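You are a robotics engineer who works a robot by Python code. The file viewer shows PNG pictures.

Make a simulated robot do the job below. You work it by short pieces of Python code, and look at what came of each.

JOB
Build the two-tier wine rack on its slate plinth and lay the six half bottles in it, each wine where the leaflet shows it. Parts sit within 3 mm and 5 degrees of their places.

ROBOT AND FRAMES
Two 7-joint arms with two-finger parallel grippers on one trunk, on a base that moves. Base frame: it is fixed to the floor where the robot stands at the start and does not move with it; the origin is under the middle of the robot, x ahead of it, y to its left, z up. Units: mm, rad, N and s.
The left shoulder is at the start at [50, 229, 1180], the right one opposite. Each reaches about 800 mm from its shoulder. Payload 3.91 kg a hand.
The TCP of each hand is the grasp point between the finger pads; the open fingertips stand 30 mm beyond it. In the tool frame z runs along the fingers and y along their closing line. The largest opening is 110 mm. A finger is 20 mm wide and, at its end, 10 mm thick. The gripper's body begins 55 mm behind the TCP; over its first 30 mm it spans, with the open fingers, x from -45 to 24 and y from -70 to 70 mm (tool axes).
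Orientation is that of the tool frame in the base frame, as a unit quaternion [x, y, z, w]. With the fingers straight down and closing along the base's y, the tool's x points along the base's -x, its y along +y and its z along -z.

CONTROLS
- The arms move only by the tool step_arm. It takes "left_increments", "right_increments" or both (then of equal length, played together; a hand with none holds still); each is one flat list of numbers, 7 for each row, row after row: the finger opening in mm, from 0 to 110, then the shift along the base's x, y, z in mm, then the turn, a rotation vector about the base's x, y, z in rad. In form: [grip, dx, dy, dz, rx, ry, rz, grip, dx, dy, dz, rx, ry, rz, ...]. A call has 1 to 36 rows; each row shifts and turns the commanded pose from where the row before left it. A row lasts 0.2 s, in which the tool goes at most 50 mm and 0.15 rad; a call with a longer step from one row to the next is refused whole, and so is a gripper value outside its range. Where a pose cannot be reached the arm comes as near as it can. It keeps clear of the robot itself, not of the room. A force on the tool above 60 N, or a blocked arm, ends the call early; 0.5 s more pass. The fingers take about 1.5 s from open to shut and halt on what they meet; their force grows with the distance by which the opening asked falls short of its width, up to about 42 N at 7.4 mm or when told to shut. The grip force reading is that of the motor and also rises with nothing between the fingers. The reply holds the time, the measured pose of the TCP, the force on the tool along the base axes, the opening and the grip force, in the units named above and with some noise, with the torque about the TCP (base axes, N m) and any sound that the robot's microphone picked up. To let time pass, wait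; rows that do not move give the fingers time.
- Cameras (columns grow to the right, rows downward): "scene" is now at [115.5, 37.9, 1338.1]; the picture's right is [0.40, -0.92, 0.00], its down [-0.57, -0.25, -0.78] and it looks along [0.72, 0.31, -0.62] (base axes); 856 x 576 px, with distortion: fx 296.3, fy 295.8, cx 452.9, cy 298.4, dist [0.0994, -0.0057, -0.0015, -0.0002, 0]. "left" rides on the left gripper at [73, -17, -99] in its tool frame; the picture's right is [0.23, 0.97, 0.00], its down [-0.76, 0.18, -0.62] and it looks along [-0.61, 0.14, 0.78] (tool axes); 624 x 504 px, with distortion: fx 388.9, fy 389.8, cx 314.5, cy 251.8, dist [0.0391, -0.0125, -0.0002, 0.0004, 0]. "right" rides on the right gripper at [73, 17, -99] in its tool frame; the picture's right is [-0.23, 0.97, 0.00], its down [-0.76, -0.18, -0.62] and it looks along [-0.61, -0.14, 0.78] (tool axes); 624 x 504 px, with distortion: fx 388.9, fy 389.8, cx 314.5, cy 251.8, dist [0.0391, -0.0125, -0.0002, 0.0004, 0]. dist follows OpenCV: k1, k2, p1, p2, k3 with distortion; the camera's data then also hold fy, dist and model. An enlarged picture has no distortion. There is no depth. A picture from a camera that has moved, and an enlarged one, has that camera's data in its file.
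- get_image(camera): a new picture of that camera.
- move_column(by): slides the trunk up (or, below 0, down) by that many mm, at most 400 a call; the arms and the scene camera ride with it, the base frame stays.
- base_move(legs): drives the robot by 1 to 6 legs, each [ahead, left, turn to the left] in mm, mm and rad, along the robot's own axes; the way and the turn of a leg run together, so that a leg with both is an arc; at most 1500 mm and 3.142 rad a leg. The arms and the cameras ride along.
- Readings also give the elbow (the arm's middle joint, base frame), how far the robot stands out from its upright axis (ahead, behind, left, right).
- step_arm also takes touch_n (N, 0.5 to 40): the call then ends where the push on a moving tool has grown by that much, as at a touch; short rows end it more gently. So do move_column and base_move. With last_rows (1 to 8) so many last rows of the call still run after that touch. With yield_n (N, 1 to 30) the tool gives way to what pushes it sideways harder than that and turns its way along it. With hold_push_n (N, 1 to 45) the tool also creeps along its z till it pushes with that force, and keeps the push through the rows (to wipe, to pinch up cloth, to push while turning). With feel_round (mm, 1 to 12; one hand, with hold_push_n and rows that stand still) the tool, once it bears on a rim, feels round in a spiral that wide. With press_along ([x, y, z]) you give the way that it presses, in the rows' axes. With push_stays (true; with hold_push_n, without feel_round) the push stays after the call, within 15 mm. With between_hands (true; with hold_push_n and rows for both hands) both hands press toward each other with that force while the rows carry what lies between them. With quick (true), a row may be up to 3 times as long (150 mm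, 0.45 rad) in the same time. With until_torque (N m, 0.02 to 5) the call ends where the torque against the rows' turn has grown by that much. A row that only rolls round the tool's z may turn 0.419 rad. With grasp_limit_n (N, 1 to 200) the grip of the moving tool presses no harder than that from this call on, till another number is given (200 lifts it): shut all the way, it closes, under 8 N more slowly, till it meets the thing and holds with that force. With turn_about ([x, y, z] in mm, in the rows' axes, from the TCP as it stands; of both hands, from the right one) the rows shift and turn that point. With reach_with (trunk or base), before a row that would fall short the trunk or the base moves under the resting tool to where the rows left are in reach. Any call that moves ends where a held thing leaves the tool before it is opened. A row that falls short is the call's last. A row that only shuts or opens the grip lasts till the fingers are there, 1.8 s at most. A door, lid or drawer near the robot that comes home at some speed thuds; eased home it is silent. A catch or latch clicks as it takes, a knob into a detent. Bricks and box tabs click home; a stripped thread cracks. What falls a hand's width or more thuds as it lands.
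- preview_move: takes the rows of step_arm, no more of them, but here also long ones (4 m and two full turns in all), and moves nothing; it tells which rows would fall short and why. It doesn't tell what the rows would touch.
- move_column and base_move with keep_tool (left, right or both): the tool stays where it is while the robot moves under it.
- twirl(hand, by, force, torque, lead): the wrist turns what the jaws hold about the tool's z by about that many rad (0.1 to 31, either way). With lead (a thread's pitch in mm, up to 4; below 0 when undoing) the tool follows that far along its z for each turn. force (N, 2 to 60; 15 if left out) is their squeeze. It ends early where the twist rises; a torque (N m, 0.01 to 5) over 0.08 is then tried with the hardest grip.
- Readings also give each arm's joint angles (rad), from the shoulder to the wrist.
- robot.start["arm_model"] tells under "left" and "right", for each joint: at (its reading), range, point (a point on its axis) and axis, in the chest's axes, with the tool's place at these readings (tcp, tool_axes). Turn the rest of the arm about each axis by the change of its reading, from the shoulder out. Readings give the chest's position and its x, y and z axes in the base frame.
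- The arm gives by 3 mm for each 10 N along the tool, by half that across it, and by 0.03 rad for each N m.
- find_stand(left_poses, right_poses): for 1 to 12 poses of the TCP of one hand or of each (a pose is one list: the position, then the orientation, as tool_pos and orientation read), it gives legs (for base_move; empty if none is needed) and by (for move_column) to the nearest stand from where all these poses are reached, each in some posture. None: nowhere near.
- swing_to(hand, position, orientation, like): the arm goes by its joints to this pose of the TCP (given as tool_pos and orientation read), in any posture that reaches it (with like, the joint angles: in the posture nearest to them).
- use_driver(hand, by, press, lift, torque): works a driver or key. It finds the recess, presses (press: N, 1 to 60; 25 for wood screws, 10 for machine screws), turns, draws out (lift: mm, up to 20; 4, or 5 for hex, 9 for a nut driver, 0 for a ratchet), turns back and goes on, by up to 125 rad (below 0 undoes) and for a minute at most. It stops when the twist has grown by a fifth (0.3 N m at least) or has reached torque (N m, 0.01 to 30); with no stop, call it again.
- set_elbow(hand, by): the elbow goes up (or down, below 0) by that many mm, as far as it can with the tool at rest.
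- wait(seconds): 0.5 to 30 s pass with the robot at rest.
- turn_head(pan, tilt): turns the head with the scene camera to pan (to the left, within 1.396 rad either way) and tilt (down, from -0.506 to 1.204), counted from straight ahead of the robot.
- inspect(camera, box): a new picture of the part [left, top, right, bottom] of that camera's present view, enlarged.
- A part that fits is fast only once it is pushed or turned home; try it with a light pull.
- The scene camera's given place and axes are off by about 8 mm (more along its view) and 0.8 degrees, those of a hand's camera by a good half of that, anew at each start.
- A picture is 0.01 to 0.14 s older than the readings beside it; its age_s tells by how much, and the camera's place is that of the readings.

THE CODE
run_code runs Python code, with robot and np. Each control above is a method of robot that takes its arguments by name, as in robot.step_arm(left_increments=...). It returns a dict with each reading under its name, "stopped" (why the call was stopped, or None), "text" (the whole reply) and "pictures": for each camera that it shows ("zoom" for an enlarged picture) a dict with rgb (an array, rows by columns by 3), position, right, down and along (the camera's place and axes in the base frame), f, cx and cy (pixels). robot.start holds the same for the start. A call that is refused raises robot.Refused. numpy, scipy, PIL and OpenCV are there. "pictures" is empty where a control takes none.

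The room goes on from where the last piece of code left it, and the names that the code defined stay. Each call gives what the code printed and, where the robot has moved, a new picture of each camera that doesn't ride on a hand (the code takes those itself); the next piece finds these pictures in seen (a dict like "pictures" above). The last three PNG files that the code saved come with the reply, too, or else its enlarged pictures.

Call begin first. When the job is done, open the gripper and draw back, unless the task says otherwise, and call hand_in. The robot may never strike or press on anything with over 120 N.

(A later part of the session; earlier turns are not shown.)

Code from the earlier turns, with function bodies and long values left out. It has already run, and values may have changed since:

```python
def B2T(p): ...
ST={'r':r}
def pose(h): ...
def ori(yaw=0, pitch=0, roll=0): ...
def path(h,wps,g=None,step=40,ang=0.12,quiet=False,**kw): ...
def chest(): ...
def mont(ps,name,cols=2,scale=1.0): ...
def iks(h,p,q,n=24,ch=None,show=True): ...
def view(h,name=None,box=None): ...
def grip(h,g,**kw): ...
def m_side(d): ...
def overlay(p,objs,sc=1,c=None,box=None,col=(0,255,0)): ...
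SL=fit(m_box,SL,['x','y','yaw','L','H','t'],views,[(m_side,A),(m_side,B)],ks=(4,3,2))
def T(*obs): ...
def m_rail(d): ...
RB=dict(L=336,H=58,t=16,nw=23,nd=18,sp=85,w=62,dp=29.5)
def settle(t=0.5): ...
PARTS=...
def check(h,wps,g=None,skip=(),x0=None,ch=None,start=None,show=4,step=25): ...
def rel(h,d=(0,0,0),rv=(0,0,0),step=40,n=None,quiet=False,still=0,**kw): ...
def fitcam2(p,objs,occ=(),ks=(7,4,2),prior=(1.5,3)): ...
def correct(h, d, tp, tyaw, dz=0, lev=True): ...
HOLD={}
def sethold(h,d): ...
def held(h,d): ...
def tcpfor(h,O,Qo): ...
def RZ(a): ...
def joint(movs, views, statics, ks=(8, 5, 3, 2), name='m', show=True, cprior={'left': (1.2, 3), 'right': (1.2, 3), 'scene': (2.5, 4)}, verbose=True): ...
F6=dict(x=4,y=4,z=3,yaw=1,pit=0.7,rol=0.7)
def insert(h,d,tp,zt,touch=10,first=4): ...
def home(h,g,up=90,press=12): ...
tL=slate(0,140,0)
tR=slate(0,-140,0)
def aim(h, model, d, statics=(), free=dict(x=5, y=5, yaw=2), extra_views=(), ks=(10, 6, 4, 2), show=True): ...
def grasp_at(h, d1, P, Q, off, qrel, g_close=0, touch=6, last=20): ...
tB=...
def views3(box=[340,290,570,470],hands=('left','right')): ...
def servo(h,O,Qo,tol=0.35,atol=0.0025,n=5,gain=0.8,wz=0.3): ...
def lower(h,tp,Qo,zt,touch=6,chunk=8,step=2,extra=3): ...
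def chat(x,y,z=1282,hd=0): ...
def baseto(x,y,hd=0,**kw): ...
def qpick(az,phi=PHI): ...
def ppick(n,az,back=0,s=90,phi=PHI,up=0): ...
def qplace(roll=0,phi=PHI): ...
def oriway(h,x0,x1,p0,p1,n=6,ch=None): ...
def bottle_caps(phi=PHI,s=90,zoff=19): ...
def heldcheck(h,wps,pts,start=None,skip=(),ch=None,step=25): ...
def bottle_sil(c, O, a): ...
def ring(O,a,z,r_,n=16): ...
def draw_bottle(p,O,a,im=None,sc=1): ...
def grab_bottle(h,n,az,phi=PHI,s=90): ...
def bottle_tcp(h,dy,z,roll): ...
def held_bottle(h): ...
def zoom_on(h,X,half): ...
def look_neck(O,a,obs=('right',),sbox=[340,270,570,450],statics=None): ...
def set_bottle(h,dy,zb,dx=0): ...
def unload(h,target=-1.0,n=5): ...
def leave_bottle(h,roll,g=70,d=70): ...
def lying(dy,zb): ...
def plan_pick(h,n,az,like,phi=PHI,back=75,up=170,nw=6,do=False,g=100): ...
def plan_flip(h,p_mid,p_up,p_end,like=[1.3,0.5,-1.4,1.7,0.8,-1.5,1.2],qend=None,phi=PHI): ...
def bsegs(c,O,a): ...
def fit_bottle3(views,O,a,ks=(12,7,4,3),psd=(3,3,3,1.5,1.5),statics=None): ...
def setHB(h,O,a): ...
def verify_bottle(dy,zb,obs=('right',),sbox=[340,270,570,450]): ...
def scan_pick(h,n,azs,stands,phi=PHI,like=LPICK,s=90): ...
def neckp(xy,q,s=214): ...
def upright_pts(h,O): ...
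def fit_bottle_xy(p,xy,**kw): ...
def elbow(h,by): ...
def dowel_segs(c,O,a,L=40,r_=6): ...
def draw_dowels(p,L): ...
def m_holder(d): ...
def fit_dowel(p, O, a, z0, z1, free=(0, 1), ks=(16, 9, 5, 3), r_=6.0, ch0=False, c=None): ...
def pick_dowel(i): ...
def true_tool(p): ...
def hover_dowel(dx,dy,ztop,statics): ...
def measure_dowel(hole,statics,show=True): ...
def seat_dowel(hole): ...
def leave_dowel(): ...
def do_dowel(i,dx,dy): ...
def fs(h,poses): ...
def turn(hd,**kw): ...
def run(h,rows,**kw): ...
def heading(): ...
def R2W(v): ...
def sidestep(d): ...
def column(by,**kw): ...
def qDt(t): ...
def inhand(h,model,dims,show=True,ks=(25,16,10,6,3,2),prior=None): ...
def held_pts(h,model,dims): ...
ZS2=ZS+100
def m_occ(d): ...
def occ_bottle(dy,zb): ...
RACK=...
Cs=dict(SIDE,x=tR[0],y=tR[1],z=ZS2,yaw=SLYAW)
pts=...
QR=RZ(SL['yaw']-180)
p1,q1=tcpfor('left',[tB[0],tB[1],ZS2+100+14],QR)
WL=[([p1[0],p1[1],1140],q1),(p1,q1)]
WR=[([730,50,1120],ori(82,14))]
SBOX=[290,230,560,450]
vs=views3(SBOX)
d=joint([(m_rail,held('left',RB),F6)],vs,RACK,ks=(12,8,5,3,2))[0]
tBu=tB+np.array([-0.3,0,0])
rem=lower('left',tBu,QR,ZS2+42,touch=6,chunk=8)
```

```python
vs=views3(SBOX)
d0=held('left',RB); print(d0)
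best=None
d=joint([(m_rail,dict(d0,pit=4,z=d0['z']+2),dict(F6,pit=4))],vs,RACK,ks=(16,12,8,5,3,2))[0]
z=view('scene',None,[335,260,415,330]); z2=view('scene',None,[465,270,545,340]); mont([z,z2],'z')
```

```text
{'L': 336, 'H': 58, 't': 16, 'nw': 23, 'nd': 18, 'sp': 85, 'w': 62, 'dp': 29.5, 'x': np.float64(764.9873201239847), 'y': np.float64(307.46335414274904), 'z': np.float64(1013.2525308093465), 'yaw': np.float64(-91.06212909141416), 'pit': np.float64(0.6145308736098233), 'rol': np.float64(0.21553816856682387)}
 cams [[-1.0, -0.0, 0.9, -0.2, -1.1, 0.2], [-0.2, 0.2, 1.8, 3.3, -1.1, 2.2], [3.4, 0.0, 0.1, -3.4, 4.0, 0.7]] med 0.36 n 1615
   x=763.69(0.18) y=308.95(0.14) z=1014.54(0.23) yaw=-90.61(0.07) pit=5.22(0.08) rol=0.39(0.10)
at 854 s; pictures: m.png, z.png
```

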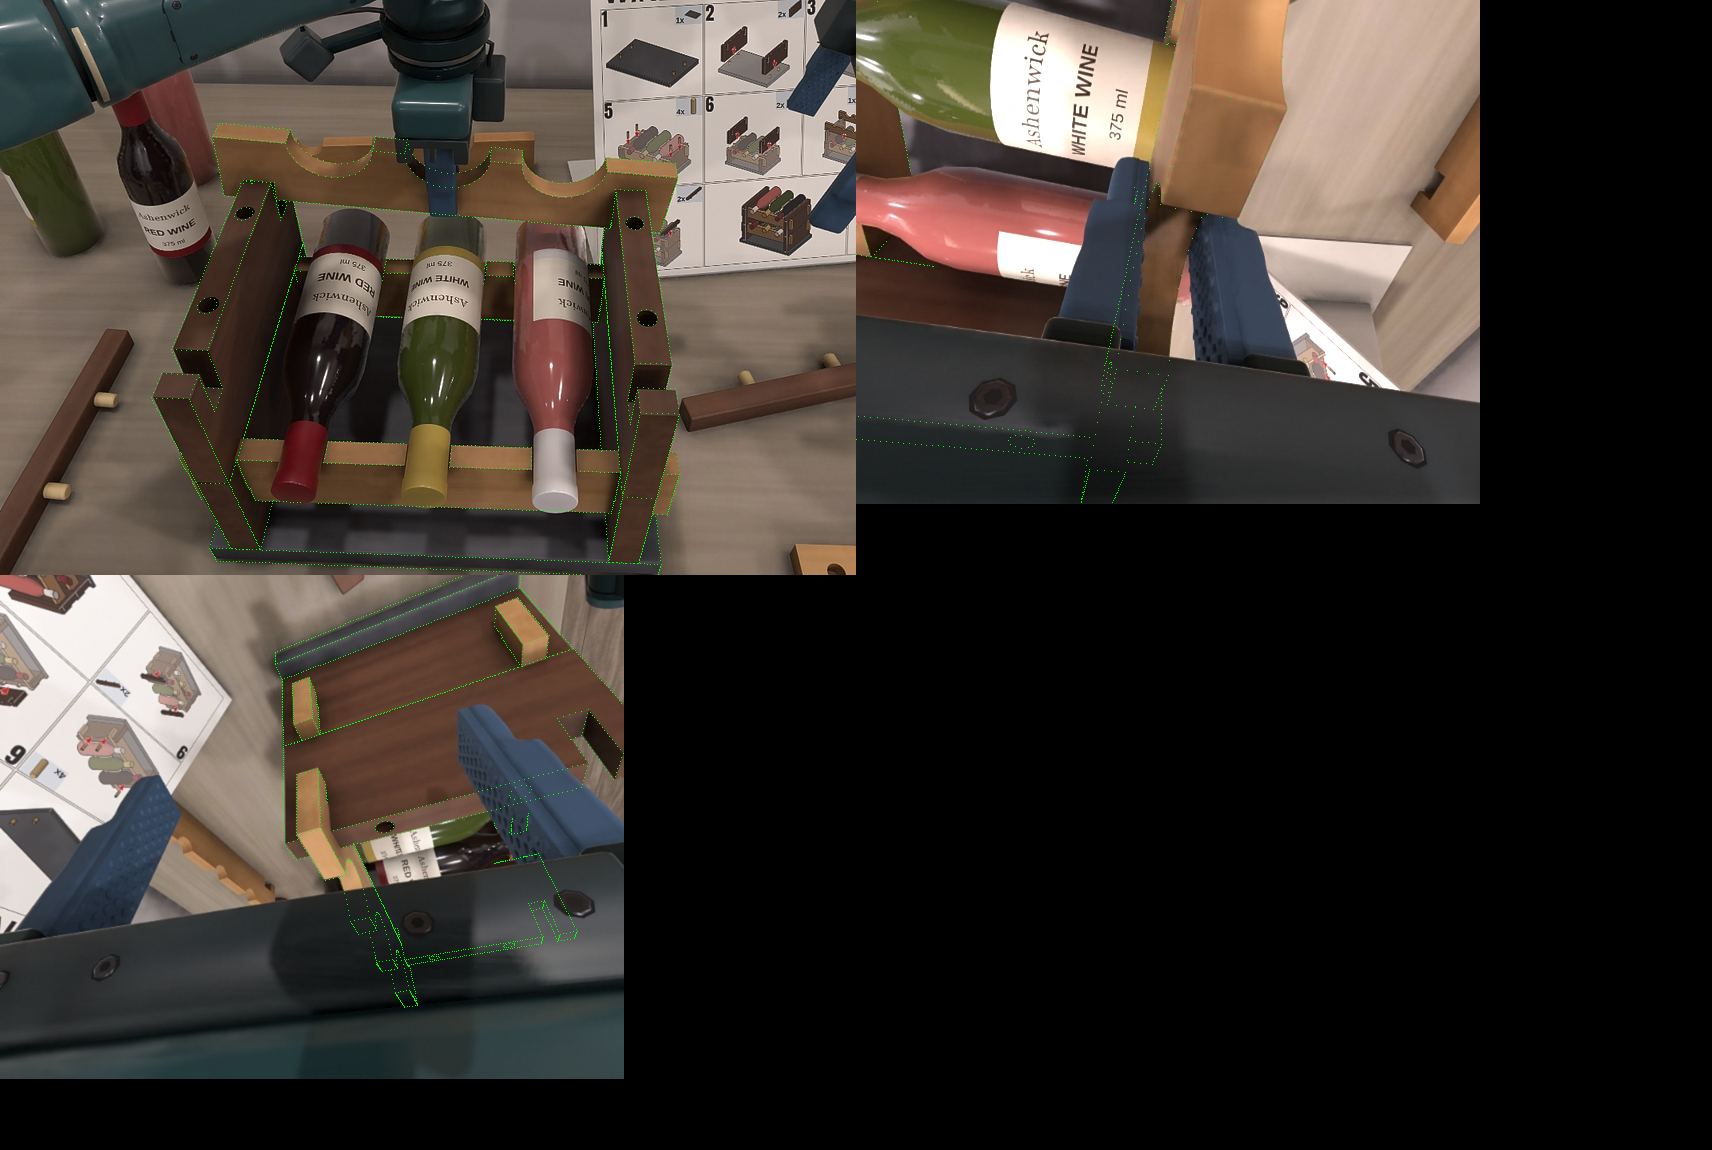

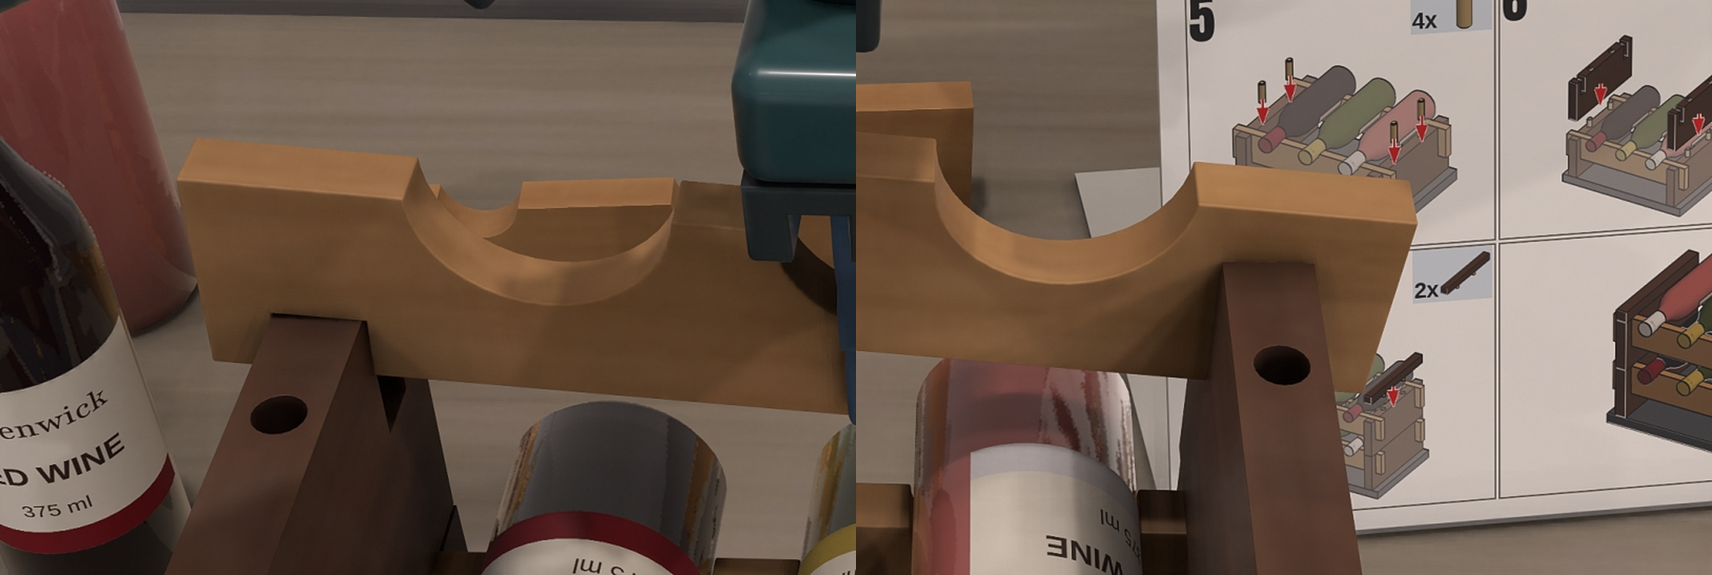

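```python
sethold('left',d)
Pt,Qt=tcpfor('left',[d['x']+0.5,tB[1],ZS2+82+4],QR)
P,Q=pose('left')
rel('left',Pt-P,(Qt*Q.inv()).as_rotvec(),n=8,still=1)
vs=views3(SBOX)
d,dD,dC=joint([(m_rail,held('left',RB),dict(F6,pit=2)),(m_side,dict(PARTS['D'][1],pit=0,rol=0),dict(x=2,y=2,yaw=0.5,rol=1)),(m_side,dict(Cs,pit=0,rol=0),dict(x=2,y=2,yaw=0.5,rol=1))],vs,[o for o in RACK if not(o[0] is m_side and o[1]['z']>900)],ks=(8,5,3,2))
print(tL,tR)
```

```text
left p [ 762.9  315.3 1060.3] z [-0.006, -0.084, -0.996] y [1.0, -0.015, -0.005] F [ 0.9 -0.  -0.6] M [0.2, 0.02, 0.03] open 15.9 gf 42.1 stop None
 cams [[0.4, -0.5, -0.1, 0.7, 0.3, 0.2], [0.6, -0.2, -0.6, 2.4, -2.6, -0.7], [2.0, -0.2, 0.2, -2.4, 0.2, 1.2]] med 0.23 n 1605
   x=763.30(0.19) y=310.31(0.16) z=1024.37(0.23) yaw=-90.81(0.07) pit=0.37(0.08) rol=-0.16(0.10)
   x=682.14(0.19) y=451.07(0.20) yaw=-0.74(0.07) rol=-0.12(0.13)
   x=676.65(0.14) y=170.72(0.14) yaw=-0.68(0.06) rol=-0.09(0.10)
[681.8 450.2   0. ] [677.8 170.2   0. ]
at 856 s; pictures: scene, m.png
```

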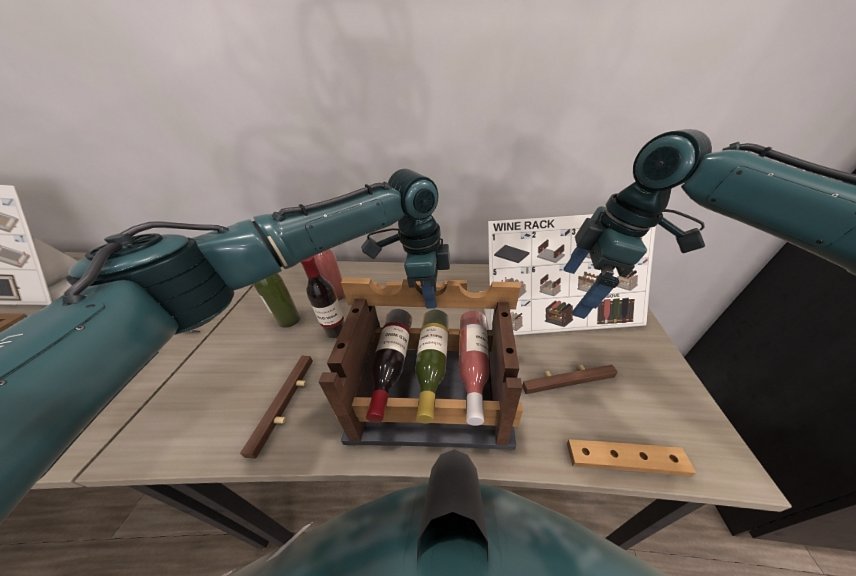

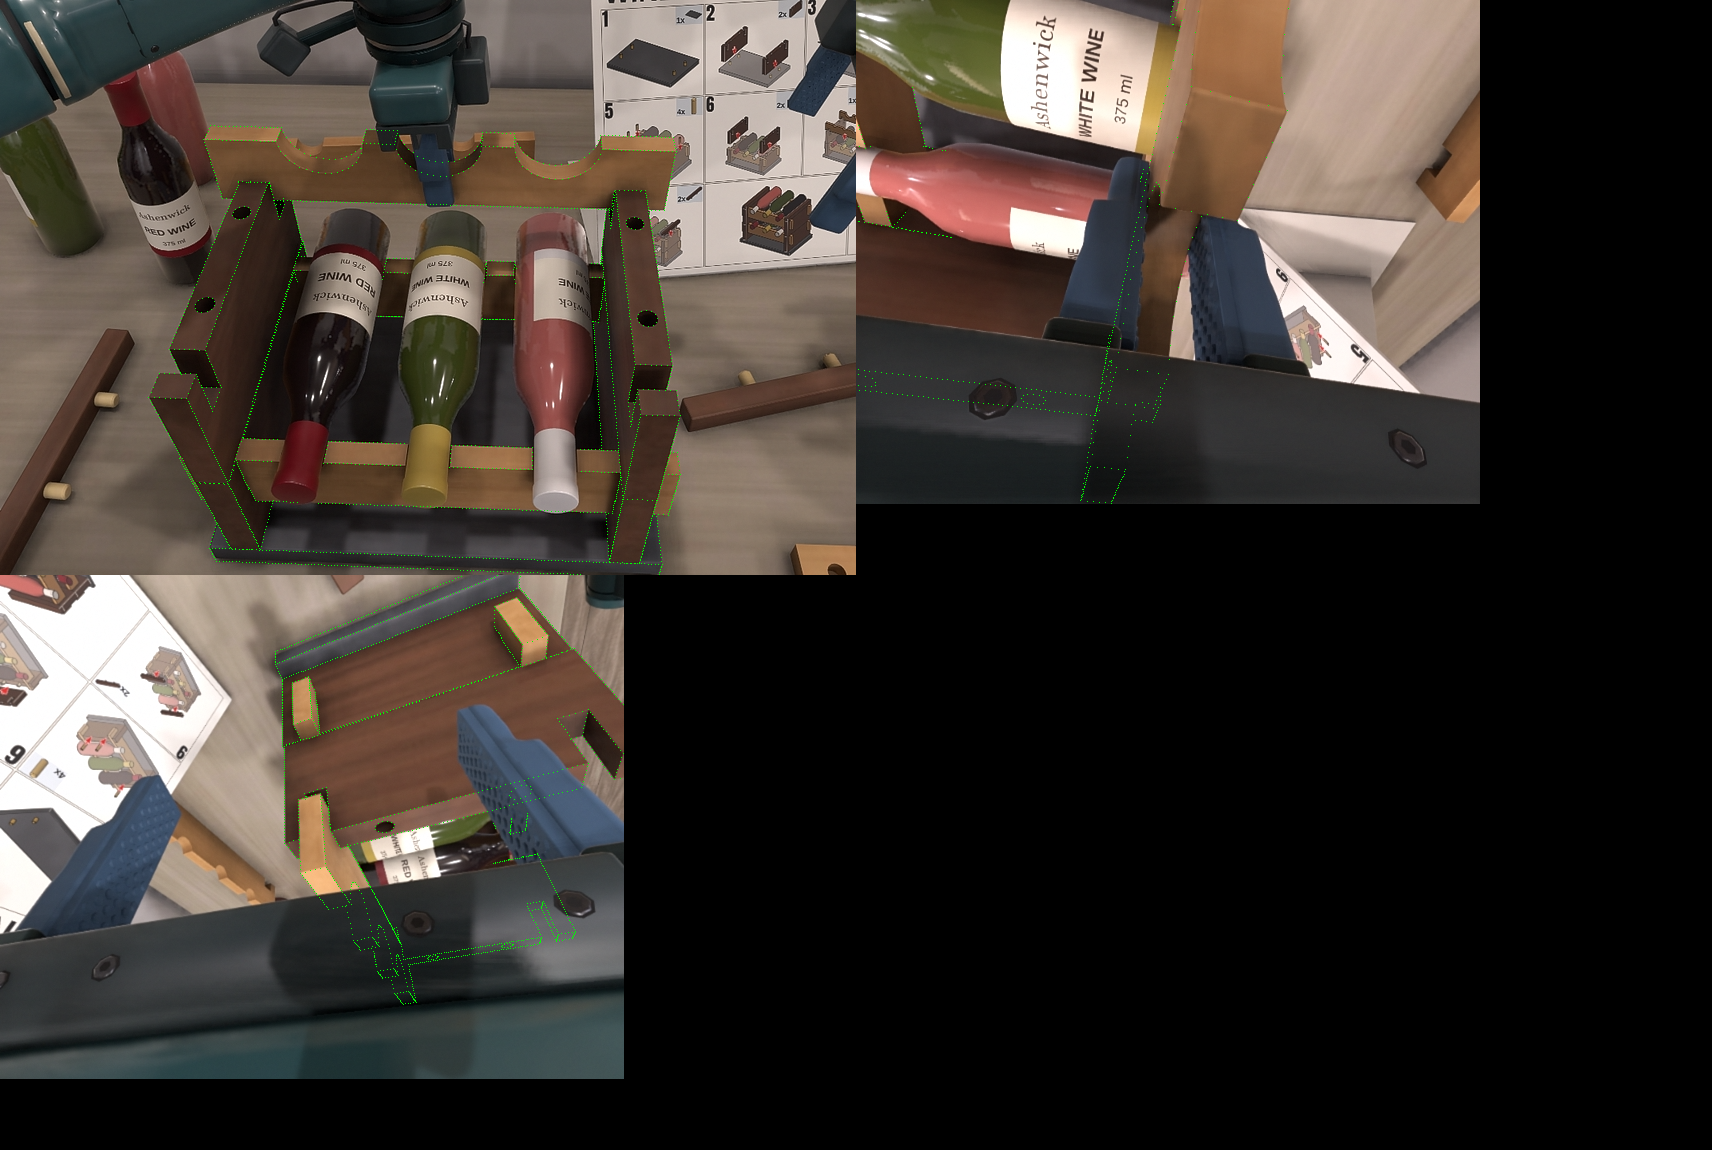

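```python
sethold('left',d)
tBu=np.array([764.5,309.8,0]); QRu=RZ(-91.15)
servo('left',[tBu[0],tBu[1],ZS2+82+3],QRu,n=4,gain=0.6,wz=0.5)
def lower2(h,tp,Qo,zt,touch=6,chunk=3,step=1.5,extra=3,mlim=0.22,nmax=25,zstop=None):
    F0=B2T(ST['r'][h+'_contact_force']); M0=B2T(ST['r'][h+'_moment'])*0
    for i in range(nmax):
        P,Q=pose(h); o,q=HOLD[h]; O=P+Q.apply(o); rem=O[2]-zt
        if zstop is not None and rem<zstop: break
        Pt,Qt=tcpfor(h,[tp[0],tp[1],O[2]],Qo); F=B2T(ST['r'][h+'_contact_force'])
        free=np.linalg.norm((F-F0)[:2])<2
        e=(Pt-P)*0.5*free; rv=(Qt*Q.inv()).as_rotvec()*0.4*free
        r=rel(h,[e[0],e[1],-min(chunk,rem+extra)],rv,step=step,touch_n=touch,quiet=True)
        P,Q=pose(h); O=P+Q.apply(o); F=B2T(r[h+'_contact_force']); M=B2T(r[h+'_moment'])
        print('   rem %.1f'%(O[2]-zt),'exy',(np.array(tp[:2])-O[:2]),'F',F,'M',np.round(M,2).tolist(),r['stopped'])
        if r['stopped'] or F[2]-F0[2]>touch or O[2]-zt<-extra+0.5 or np.abs((M-M0)[:2]).max()>mlim: break
    return O[2]-zt
rem=lower2('left',tBu,QRu,ZS2+42,zstop=30)
```

```text
servo 3 [-0.3  1.7  0.4] [-0.4 -0.7  3.9] F [-0.3 -0.4 -0.9]
   rem 39.2 exy [ 0.2 -0.9] F [ 2.9 -1.7  0. ] M [0.04, -0.05, 0.07] None
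   rem 37.9 exy [ 0.3 -0.9] F [ 3.5 -1.4  2.8] M [0.44, -0.03, 0.0] None
at 860 s; pictures: scene
```

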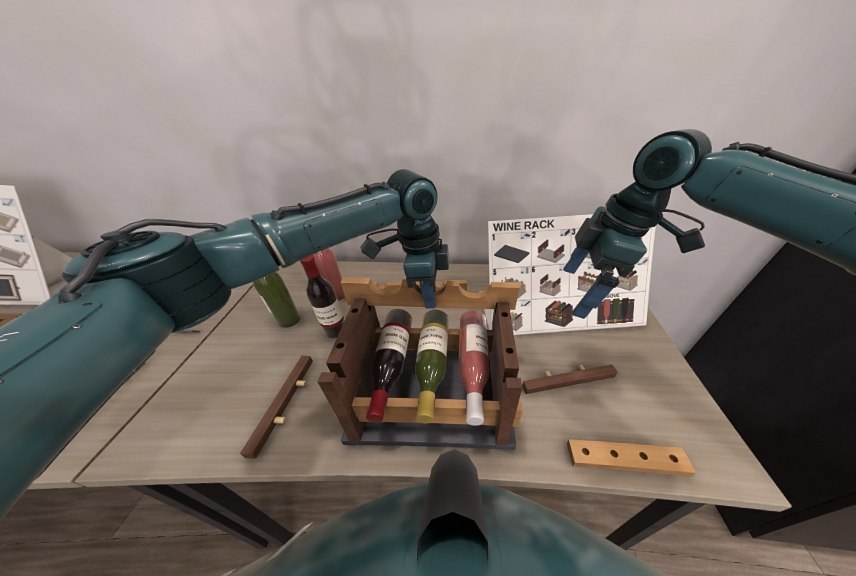

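```python
vs=views3(SBOX); z=view('scene',None,[335,262,405,332]); z2=view('scene',None,[470,265,540,335])
RACK0=[o for o in RACK if not(o[0] is m_side and o[1]['z']>900)]
d,dD,dC=joint([(m_rail,held('left',RB),dict(F6,pit=2)),(m_side,dict(PARTS['D'][1],pit=0,rol=0),dict(x=2,y=2,yaw=0.5,rol=1)),(m_side,dict(Cs,pit=0,rol=0),dict(x=2,y=2,yaw=0.5,rol=1))],vs+[z,z2],RACK0,ks=(8,5,3,2),show=False)
mont([overlay(z,[(m_rail,d),(m_side,dD)]),z,overlay(z2,[(m_rail,d),(m_side,dC)]),z2],'z')
```

```text
cams [[0.5, -0.4, 0.4, 0.7, 0.8, 0.0], [0.3, -0.3, 2.4, -2.0, -2.9, 1.0], [2.1, -0.2, 0.3, -2.3, 1.0, 0.5], [-2.0, -0.1, -0.7, 1.0, -3.7, -1.1], [-2.2, -0.8, -0.3, 1.8, -3.5, 0.7]] med 0.24 n 2578
   x=764.55(0.14) y=311.44(0.10) z=1023.89(0.15) yaw=-91.11(0.05) pit=0.39(0.05) rol=0.57(0.07)
   x=682.72(0.14) y=451.40(0.11) yaw=-0.83(0.04) rol=-0.77(0.07)
   x=676.84(0.12) y=170.84(0.10) yaw=-0.66(0.04) rol=0.03(0.07)
at 860 s; pictures: z.png
```

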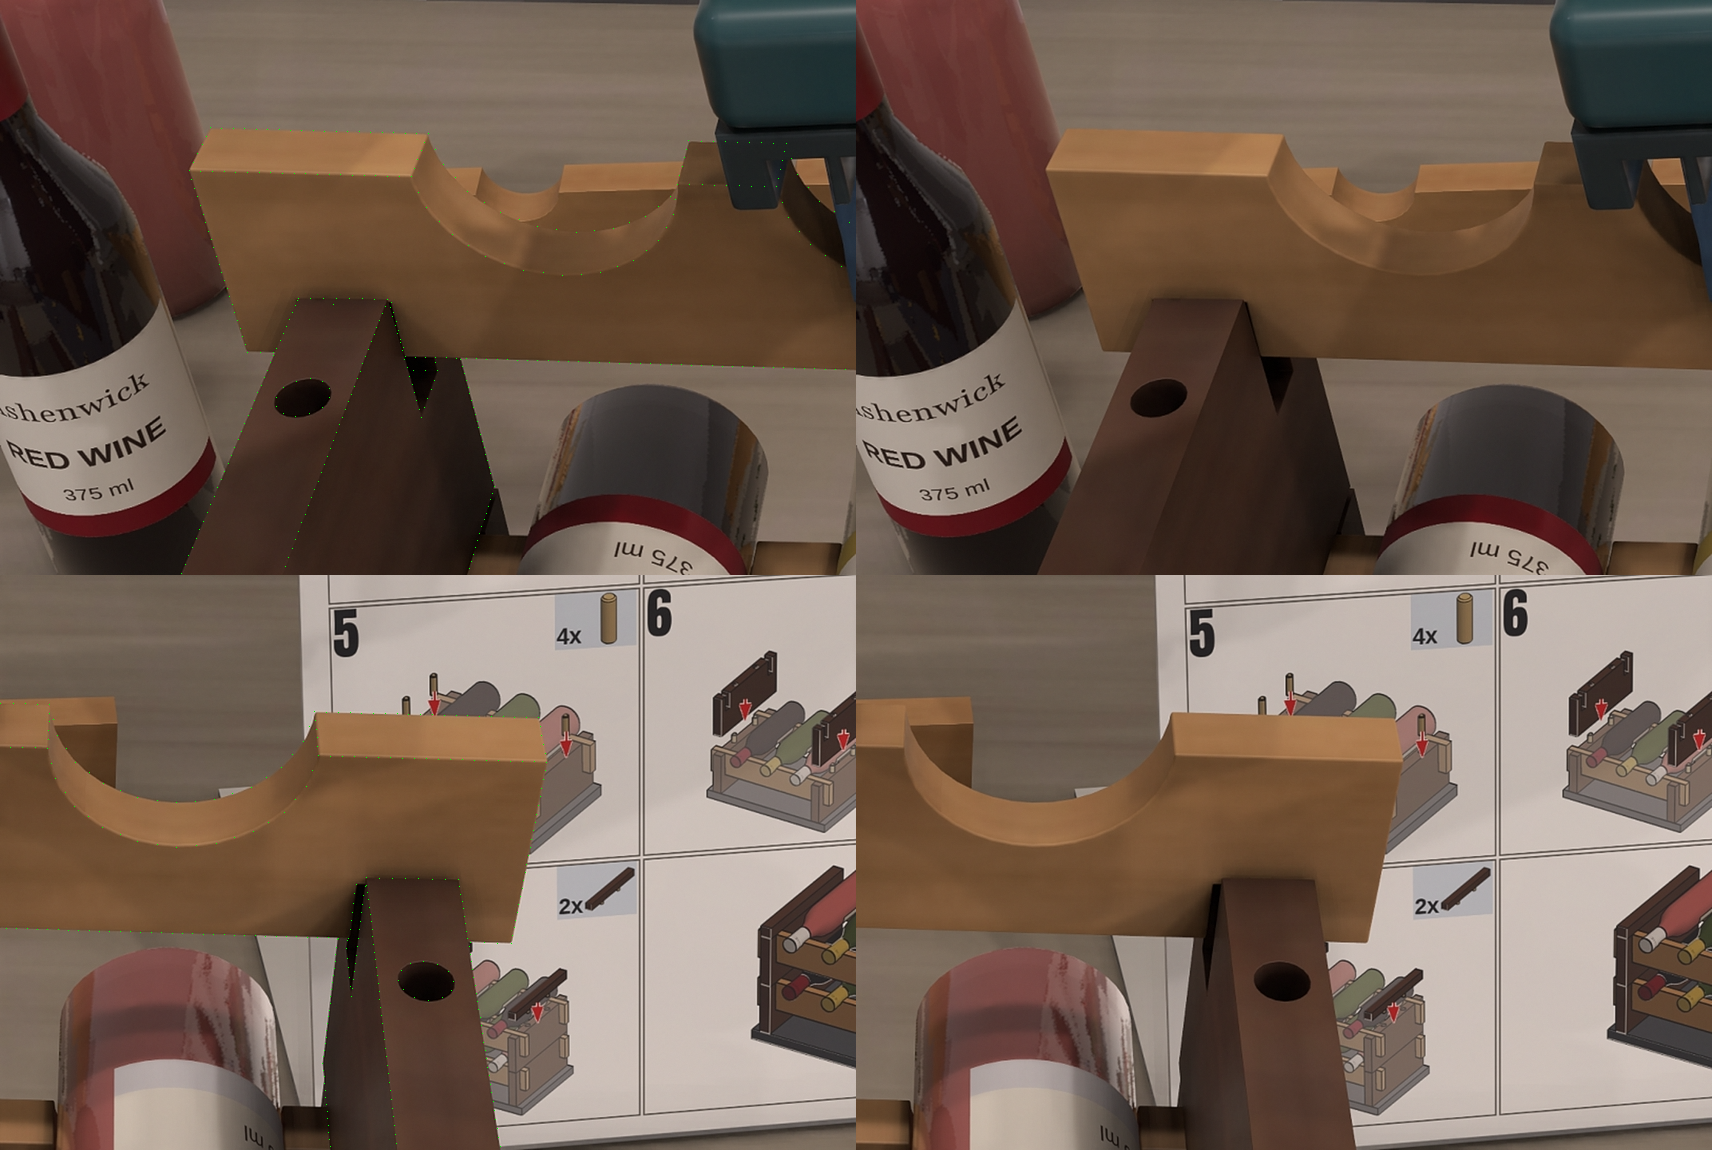

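```python
sethold('left',d)
rel('left',[1.0,-1.5,0.8],n=2,still=1)
tBu=np.array([765.3,309.8,0])
for i in range(3):
    r=rel('left',[0,0,-2],n=2,touch_n=6,quiet=True); hh=held('left',RB); M=B2T(r['left_moment'])
    print(np.round([hh[k] for k in('x','y','z','yaw','pit','rol')],2),'F',B2T(r['left_contact_force']),np.round(M,2).tolist())
    if abs(M[0])>0.3: break
```

```text
left p [ 764.8  314.  1057.7] z [-0.007, -0.091, -0.996] y [1.0, -0.025, -0.005] F [ 0.2 -0.2 -1.6] M [0.01, -0.03, 0.04] open 15.9 gf 42.1 stop None
[ 765.5  309.5 1022.4  -91.    -0.     0.6] F [ 2.  -0.4 -1.1] [-0.01, -0.01, 0.04]
[ 764.1  310.3 1019.2  -91.1   -0.1    0.2] F [ 1.   0.7 -2.3] [-0.01, -0.03, 0.11]
[ 765.3  309.5 1016.9  -91.1   -0.1    0.4] F [-0.9 -0.1 -1. ] [-0.01, -0.04, 0.07]
at 863 s; pictures: scene
```

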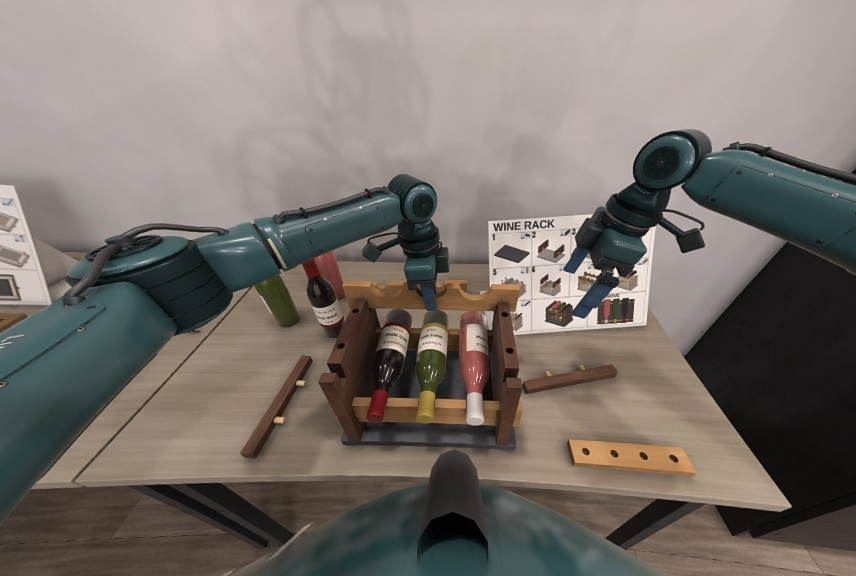

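```python
tBu=np.array([765.0,309.7,0])
rem=lower2('left',tBu,QRu,ZS2+42,chunk=4,step=2,mlim=0.3); print(rem)
```

```text
rem 27.2 exy [ 0.6 -0.1] F [-0.7  0.2 -1.6] M [-0.06, -0.02, 0.05] None
   rem 23.5 exy [0.3 0.1] F [ 0.5  0.2 -1.5] M [-0.01, 0.0, 0.07] None
   rem 20.3 exy [ 0.3 -0.2] F [ 0.2  1.  -2. ] M [0.01, 0.01, 0.0] None
   rem 16.2 exy [-0.1 -0.3] F [-1.6 -0.9 -1.8] M [0.06, 0.02, 0.05] None
   rem 12.8 exy [-0.7 -0.7] F [-1.7 -0.4 -0.6] M [-0.01, 0.01, 0.02] None
   rem 7.8 exy [-1.7  0.4] F [-0.7  0.4 -1.1] M [-0.01, -0.02, -0.01] None
   rem 4.5 exy [-0.7  0.9] F [ 0.1  0.4 -1.3] M [-0.02, 0.01, 0.0] None
   rem 1.2 exy [ 0.3 -0.3] F [ 1.5 -1.3  1.5] M [0.37, -0.02, 0.05] None
1.2255905903184612
at 872 s; pictures: scene
```

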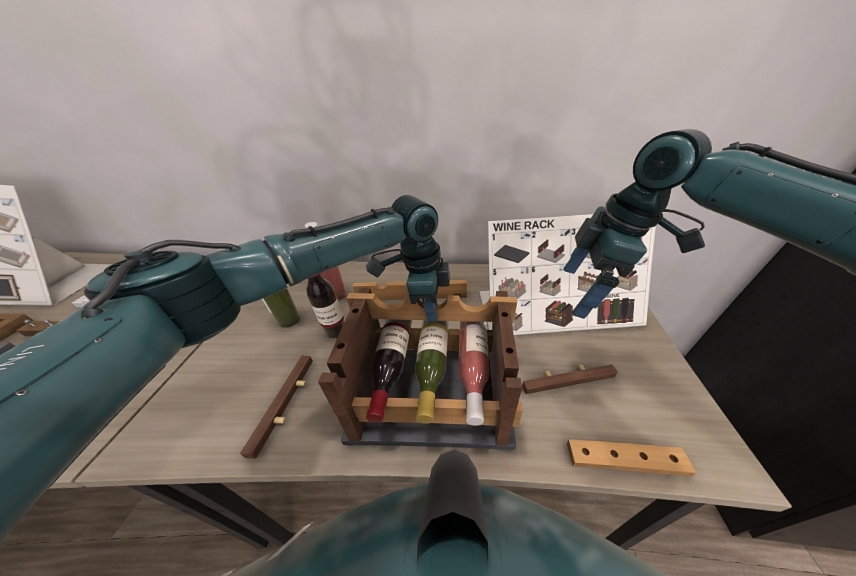

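```python
r=rel('left',[0,0,-3],n=3,touch_n=7)
grip('left',36); settle(); 
rel('left',[0,6,100],step=20)
R2s=dict(RB,x=tB[0],y=tB[1],z=ZS2+42,yaw=SL['yaw'])
vs=views3(SBOX)
d,dD,dC=joint([(m_rail,dict(R2s,pit=0,rol=0),F6),(m_side,dict(PARTS['D'][1],pit=0,rol=0),dict(x=2,y=2,yaw=0.5,rol=1)),(m_side,dict(Cs,pit=0,rol=0),dict(x=2,y=2,yaw=0.5,rol=1))],vs,RACK0,ks=(6,4,3,2)); print(R2s)
```

```text
left p [ 763.8  314.5 1022.2] z [-0.005, -0.09, -0.996] y [1.0, -0.022, -0.003] F [2.  0.6 6.7] M [-0.02, -0.08, -0.01] open 15.9 gf 42.1 stop None
left p [ 762.8  321.1 1118.6] z [-0.006, -0.088, -0.996] y [1.0, -0.022, -0.004] F [-0.1 -0.4 -0.1] M [0.0, -0.02, 0.02] open 35.8 gf 0.1 stop None
 cams [[0.2, -0.5, -0.1, 0.6, -0.0, 0.2], [-1.0, -0.7, 1.2, 1.0, -0.2, -0.3], [1.9, -0.3, 0.3, -2.2, 0.3, 1.0]] med 0.20 n 1797
   x=764.22(0.16) y=309.87(0.15) z=985.42(0.20) yaw=88.87(0.06) pit=0.08(0.08) rol=-0.10(0.11)
   x=681.83(0.19) y=450.69(0.22) yaw=-0.94(0.07) rol=-0.27(0.13)
   x=676.69(0.12) y=170.69(0.15) yaw=-0.92(0.06) rol=-0.12(0.09)
{'L': 336, 'H': 58, 't': 16, 'nw': 23, 'nd': 18, 'sp': 85, 'w': 62, 'dp': 29.5, 'x': np.float64(764.7912950965779), 'y': np.float64(308.9835470389652), 'z': 985.6, 'yaw': 89.18}
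at 876 s; pictures: scene, m.png
```

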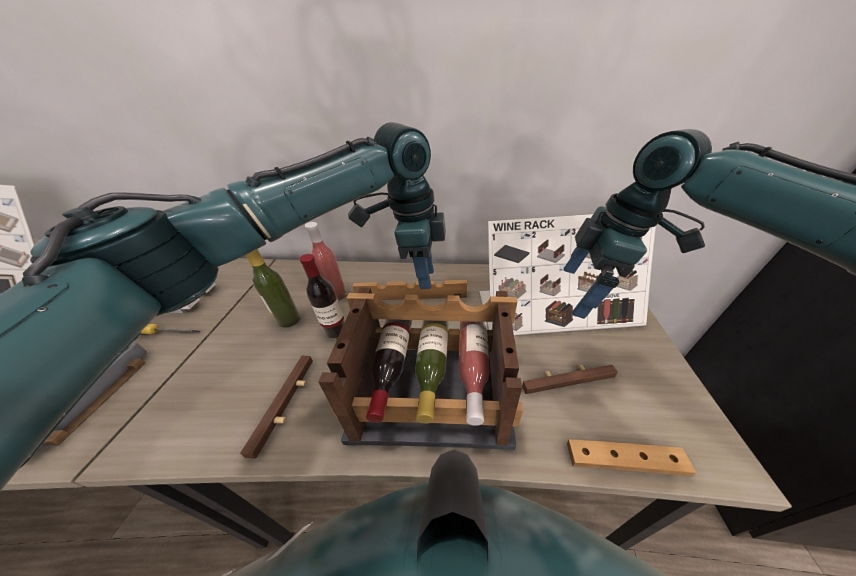

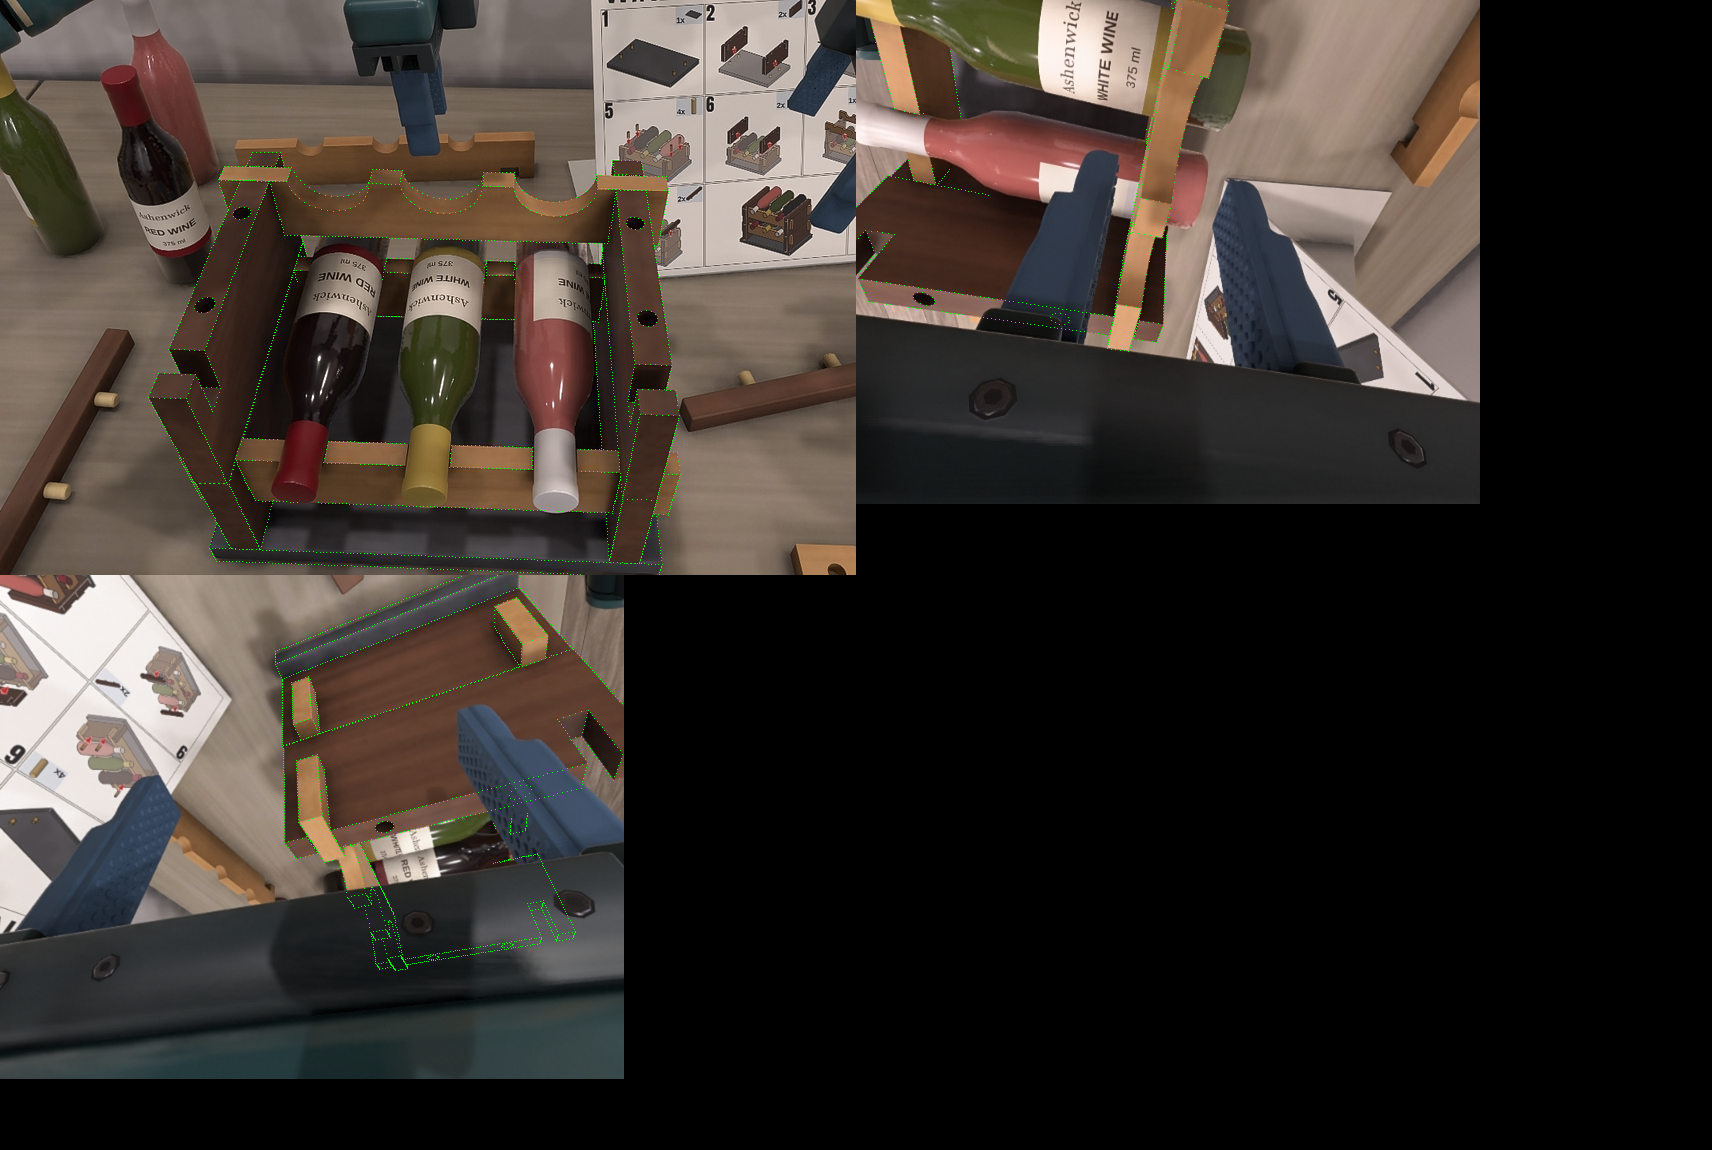

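```python
RACK.append((m_rail,R2s)); RACK0.append((m_rail,R2s)); PARTS['R2']=(m_rail,R2s)
q4=ori(93.6-180,0)
for bx in (290,):
  for by in (450,520,590,660):
    ch=chat(bx,by,1280,-90); print('--',bx,by)
    sols=iks('left',np.array([1013,401,868.]),q4,ch=ch,show=False)
    for s in sols[:3]: print(s)
```

```text
-- 290 450
(array([ 0.1,  1.7, -1.7,  1.1, -0. ,  0.6,  1.7]), np.float64(0.8784158460676008), array([ 829.2,  404. , 1295.9]))
(array([-0.2,  1.7, -1.4,  1.1,  0.1,  0.6,  1.6]), np.float64(0.8764496248414728), array([ 829.2,  392.1, 1295.7]))
(array([-0.6,  0.7,  1.1,  1.1,  0.8, -1.5, -1.1]), np.float64(0.5006263106189404), array([ 736.8,  515.2, 1090.8]))
-- 290 520
(array([-0.3,  1.7, -1.1,  1.1, -0.4,  0.6,  2. ]), np.float64(0.8864922302290229), array([ 829.3,  458.1, 1289. ]))
(array([-0.6,  0.9,  0.9,  1.1,  1. , -1.4, -0.9]), np.float64(0.5741933156920355), array([ 765.6,  562. , 1114.9]))
(array([-0.6,  0.9,  0.8,  1.1, -2.1,  1.4,  2.3]), np.float64(0.5435960397890771), array([ 768.7,  564.3, 1121.1]))
-- 290 590
(array([-0.2,  1.5, -0.7,  1. , -0.9,  0.8,  2.3]), np.float64(0.6873446521282265), array([ 828.6,  530.5, 1257. ]))
(array([-0.4,  1. ,  0.5,  1. ,  1.2, -1.3, -0.7]), np.float64(0.6788811711226075), array([ 791.2,  587.5, 1138. ]))
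(array([-0.1,  1.6, -0.9,  1. ,  2.3, -0.8, -0.8]), np.float64(0.5904834662869467), array([ 828.7,  529.4, 1257.8]))
-- 290 660
(array([-0. ,  1.2, -0.2,  0.8,  1.4, -1.2, -0.7]), np.float64(0.7334900653549074), array([ 808.2,  591.6, 1168.2]))
(array([ 0.3,  1.4, -0.8,  0.8,  1.8, -1. , -0.7]), np.float64(0.7333312028672581), array([ 818.8,  576.6, 1205.7]))
(array([ 0.8,  1.4, -1.6,  0.8,  2.1, -0.9, -0.8]), np.float64(0.7326895241810178), array([ 820.8,  559.3, 1226.4]))
at 876 s; pictures: none, as the robot has not moved
```

```python
c0=chest()[0]
def RW(v,c=c0,hd=0): return np.array([c[0],c[1],0])+RZ(hd).apply(v)
WL=[([740,360,1150],ori(-90,0)),(RW([420,480,1170]),ori(-30,5)),(RW([150,690,1180]),ori(3.6,0))]
x=check('left',WL,g=36)
WR=[([660,40,1160],ori(40,14)),(RW([330,-260,1170]),ori(0,15))]; check('right',WR)
for bx,by in [(290,590),(290,630)]:
    ch=chat(bx,by,1280,-90); st=(RW([150,690,1180],[bx,by],-90),ori(-86.4,0)); print(st[0])
    x1=check('left',[([1013,401,1100],q4),([1013,401,1000],q4),([1013,401,868.5],q4),([1013,401,1150],q4)],g=36,skip=('R4',),x0=x,ch=ch,start=st)
```

```text
-> [ 740.  360. 1150.] err 0.0 margin 0.22 j [1.57, 0.38, -1.35, 1.36, 1.52, -1.79, -0.6] elb [ 557.  590. 1277.] [('R2', 'fing', 54), ('D', 'fing', 102), ('b1M', 'fing', 125), ('b1L', 'fing', 133)]
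-> [ 634.9  739.7 1170. ] err 0.0 margin 0.21 j [1.5, 1.39, -1.22, 1.62, 1.6, -1.77, -0.3] elb [ 335.  791. 1275.] [('R2', 'fing', 78), ('D', 'fing', 79), ('b1L', 'fing', 147), ('b1M', 'fing', 156)]
-> [ 364.9  949.7 1180. ] err 0.0 margin 0.17 j [1.48, 2.05, -1.23, 1.46, 1.58, -1.84, -0.53] elb [ 136.  772. 1291.] [('white1', 'fing', 273), ('D', 'fing', 278), ('red2', 'fing', 292), ('R2', 'fing', 302)]
-> [ 660.   40. 1160.] err 0.0 margin 0.43 j [1.53, 1.02, -1.29, 1.99, 1.59, -1.57, 0.28] elb [ 448. -222. 1272.] [('C', 'fing', 95), ('R2', 'fing', 104), ('dowels', 'fing', 160), ('A', 'fing', 173)]
-> [ 544.9   -0.3 1170. ] err 0.0 margin 0.06 j [1.6, 1.31, -1.24, 2.45, 1.61, -1.69, 1.14] elb [ 367. -263. 1283.] [('C', 'fing', 110), ('R2', 'fing', 167), ('dowels', 'fing', 184), ('R3', 'fing', 194)]
[ 980.  440. 1180.]
-> [1013.  401. 1100.] err 0.0 margin 0.25 j [1.5, 1.93, -1.5, 1.28, 1.6, -1.58, -0.58] elb [ 817.  629. 1288.] [('wall', 'body', 136), ('red2', 'upper', 169), ('rose2', 'cam', 177), ('leaflet', 'body', 179)]
-> [1013.  401. 1000.] err 0.0 margin 0.51 j [1.5, 1.87, -1.85, 1.23, 1.71, -1.26, -0.6] elb [ 821.  614. 1280.] [('red2', 'cam', 120), ('rose2', 'cam', 120), ('wall', 'body', 136), ('table', 'any', 149)]
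-> [1013.   401.   868.5] err 0.0 margin 0.08 j [1.44, 1.55, -2.48, 0.96, 2.34, -0.78, -0.86] elb [ 829.  524. 1262.] [('table', 'any', 17), ('red2', 'cam', 97), ('rose2', 'cam', 98), ('D', 'fore', 121)]
-> [1013.  401. 1150.] err 0.0 margin 0.17 j [1.59, 1.9, -1.38, 1.26, 1.5, -1.77, -0.59] elb [ 818.  623. 1282.] [('table', 'any', 41), ('red2', 'cam', 101), ('rose2', 'cam', 102), ('D', 'fore', 131)]
[ 980.  480. 1180.]
-> [1013.  401. 1100.] err 0.0 margin 0.24 j [1.47, 1.82, -1.48, 1.2, 1.59, -1.58, -0.55] elb [ 825.  635. 1287.] [('wall', 'body', 136), ('red2', 'fing', 147), ('rose2', 'fing', 162), ('leaflet', 'body', 179)]
-> [1013.  401. 1000.] err 0.0 margin 0.51 j [1.42, 1.76, -1.79, 1.15, 1.75, -1.25, -0.57] elb [ 827.  619. 1282.] [('red2', 'cam', 120), ('rose2', 'cam', 120), ('wall', 'body', 136), ('table', 'any', 149)]
-> [1013.   401.   868.5] err 0.0 margin 0.38 j [1.18, 1.46, -2.19, 0.87, 2.33, -0.83, -0.82] elb [ 825.  537. 1250.] [('table', 'any', 17), ('red2', 'fore', 93), ('rose2', 'cam', 98), ('D', 'fore', 115)]
-> [1013.  401. 1150.] err 0.0 margin 0.24 j [1.59, 1.79, -1.37, 1.18, 1.48, -1.77, -0.56] elb [ 826.  629. 1283.] [('table', 'any', 41), ('red2', 'fore', 100), ('rose2', 'cam', 102), ('D', 'fore', 130)]
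at 876 s; pictures: none, as the robot has not moved
```

```python
WR=[([660,40,1160],ori(40,14)),(RW([370,-260,1170]),ori(0,15))]; path('right',WR)
path('left',WL,g=36)
baseto(200,630,0)
turn(-90)
```

```text
right p [ 585.6   -2.7 1169.6] z [0.262, -0.002, -0.965] y [0.003, 1.0, -0.001] F [-0.2  1.1  0. ] M [0.0, 0.03, 0.01] open 109.8 gf 0.1 stop None
left p [ 366.2  949.  1179.2] z [0.001, -0.006, -1.0] y [-0.062, 0.998, -0.006] F [ 0.9 -0.1 -0.4] M [-0.01, 0.04, -0.01] open 35.8 gf 0.0 stop None
base [ 198.3  636.8 1278.3] hd 1.0 dt 4.0 None ['stops so far: 1']
base [ 198.7  637.  1278.3] hd -89.4 dt 4.3 None ['stops so far: 1'] L [ 889.9  485.9 1178. ] [1.428, 2.054, -1.23, 1.454, 1.616, -1.794, -0.534]
at 892 s; pictures: scene
```

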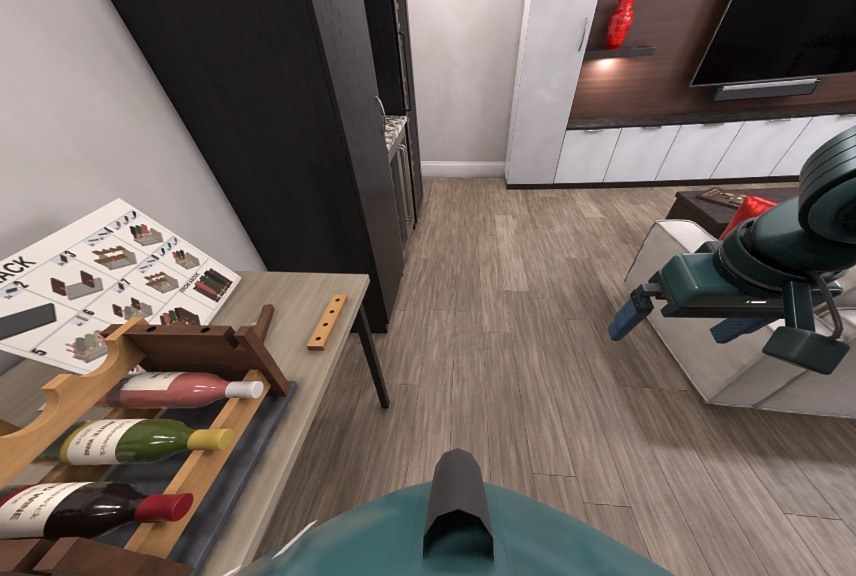

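```python
sidestep(88)
WL=[([1013,401,1100],q4),([1013,401,995],q4)]
check('left',WL+[([1013,401,868.5],q4)],skip=('R4',)); path('left',WL)
R4d=dict(PARTS['R4'][1],yaw=93.6-180)
d1,P,Q=aim('left',m_rail,R4d)
```

```text
base [ 288.4  637.  1279.1] hd -89.4 dt 1.8 None
-> [1013.  401. 1100.] err 0.0 margin 0.26 j [1.4, 1.78, -1.42, 1.17, 1.61, -1.57, -0.55] elb [ 825.  636. 1289.] [('wall', 'body', 136), ('red2', 'fing', 143), ('rose2', 'fing', 156), ('leaflet', 'body', 179)]
-> [1013.  401.  995.] err 0.0 margin 0.51 j [1.32, 1.71, -1.72, 1.12, 1.79, -1.23, -0.58] elb [ 827.  617. 1282.] [('red2', 'cam', 118), ('rose2', 'cam', 119), ('wall', 'body', 136), ('table', 'any', 144)]
-> [1013.   401.   868.5] err 0.0 margin 0.54 j [1.07, 1.43, -2.02, 0.83, 2.28, -0.87, -0.8] elb [ 823.  544. 1242.] [('table', 'any', 18), ('red2', 'fore', 87), ('rose2', 'cam', 98), ('D', 'fore', 112)]
left p [1013.5  399.2  993.1] z [-0.001, 0.002, -1.0] y [0.998, 0.061, -0.001] F [-0.3 -1.1 -0.4] M [-0.05, -0.0, 0.01] open 35.8 gf 0.0 stop None
x=1012.29(0.07) y=400.28(0.19) yaw=-86.39(0.06) | n 164 med 0.18
  rel [  -0.7    2.1 -173.7] ctool-tcp [-0.5 -1.   1.1]
at 896 s; pictures: scene, m.png
```

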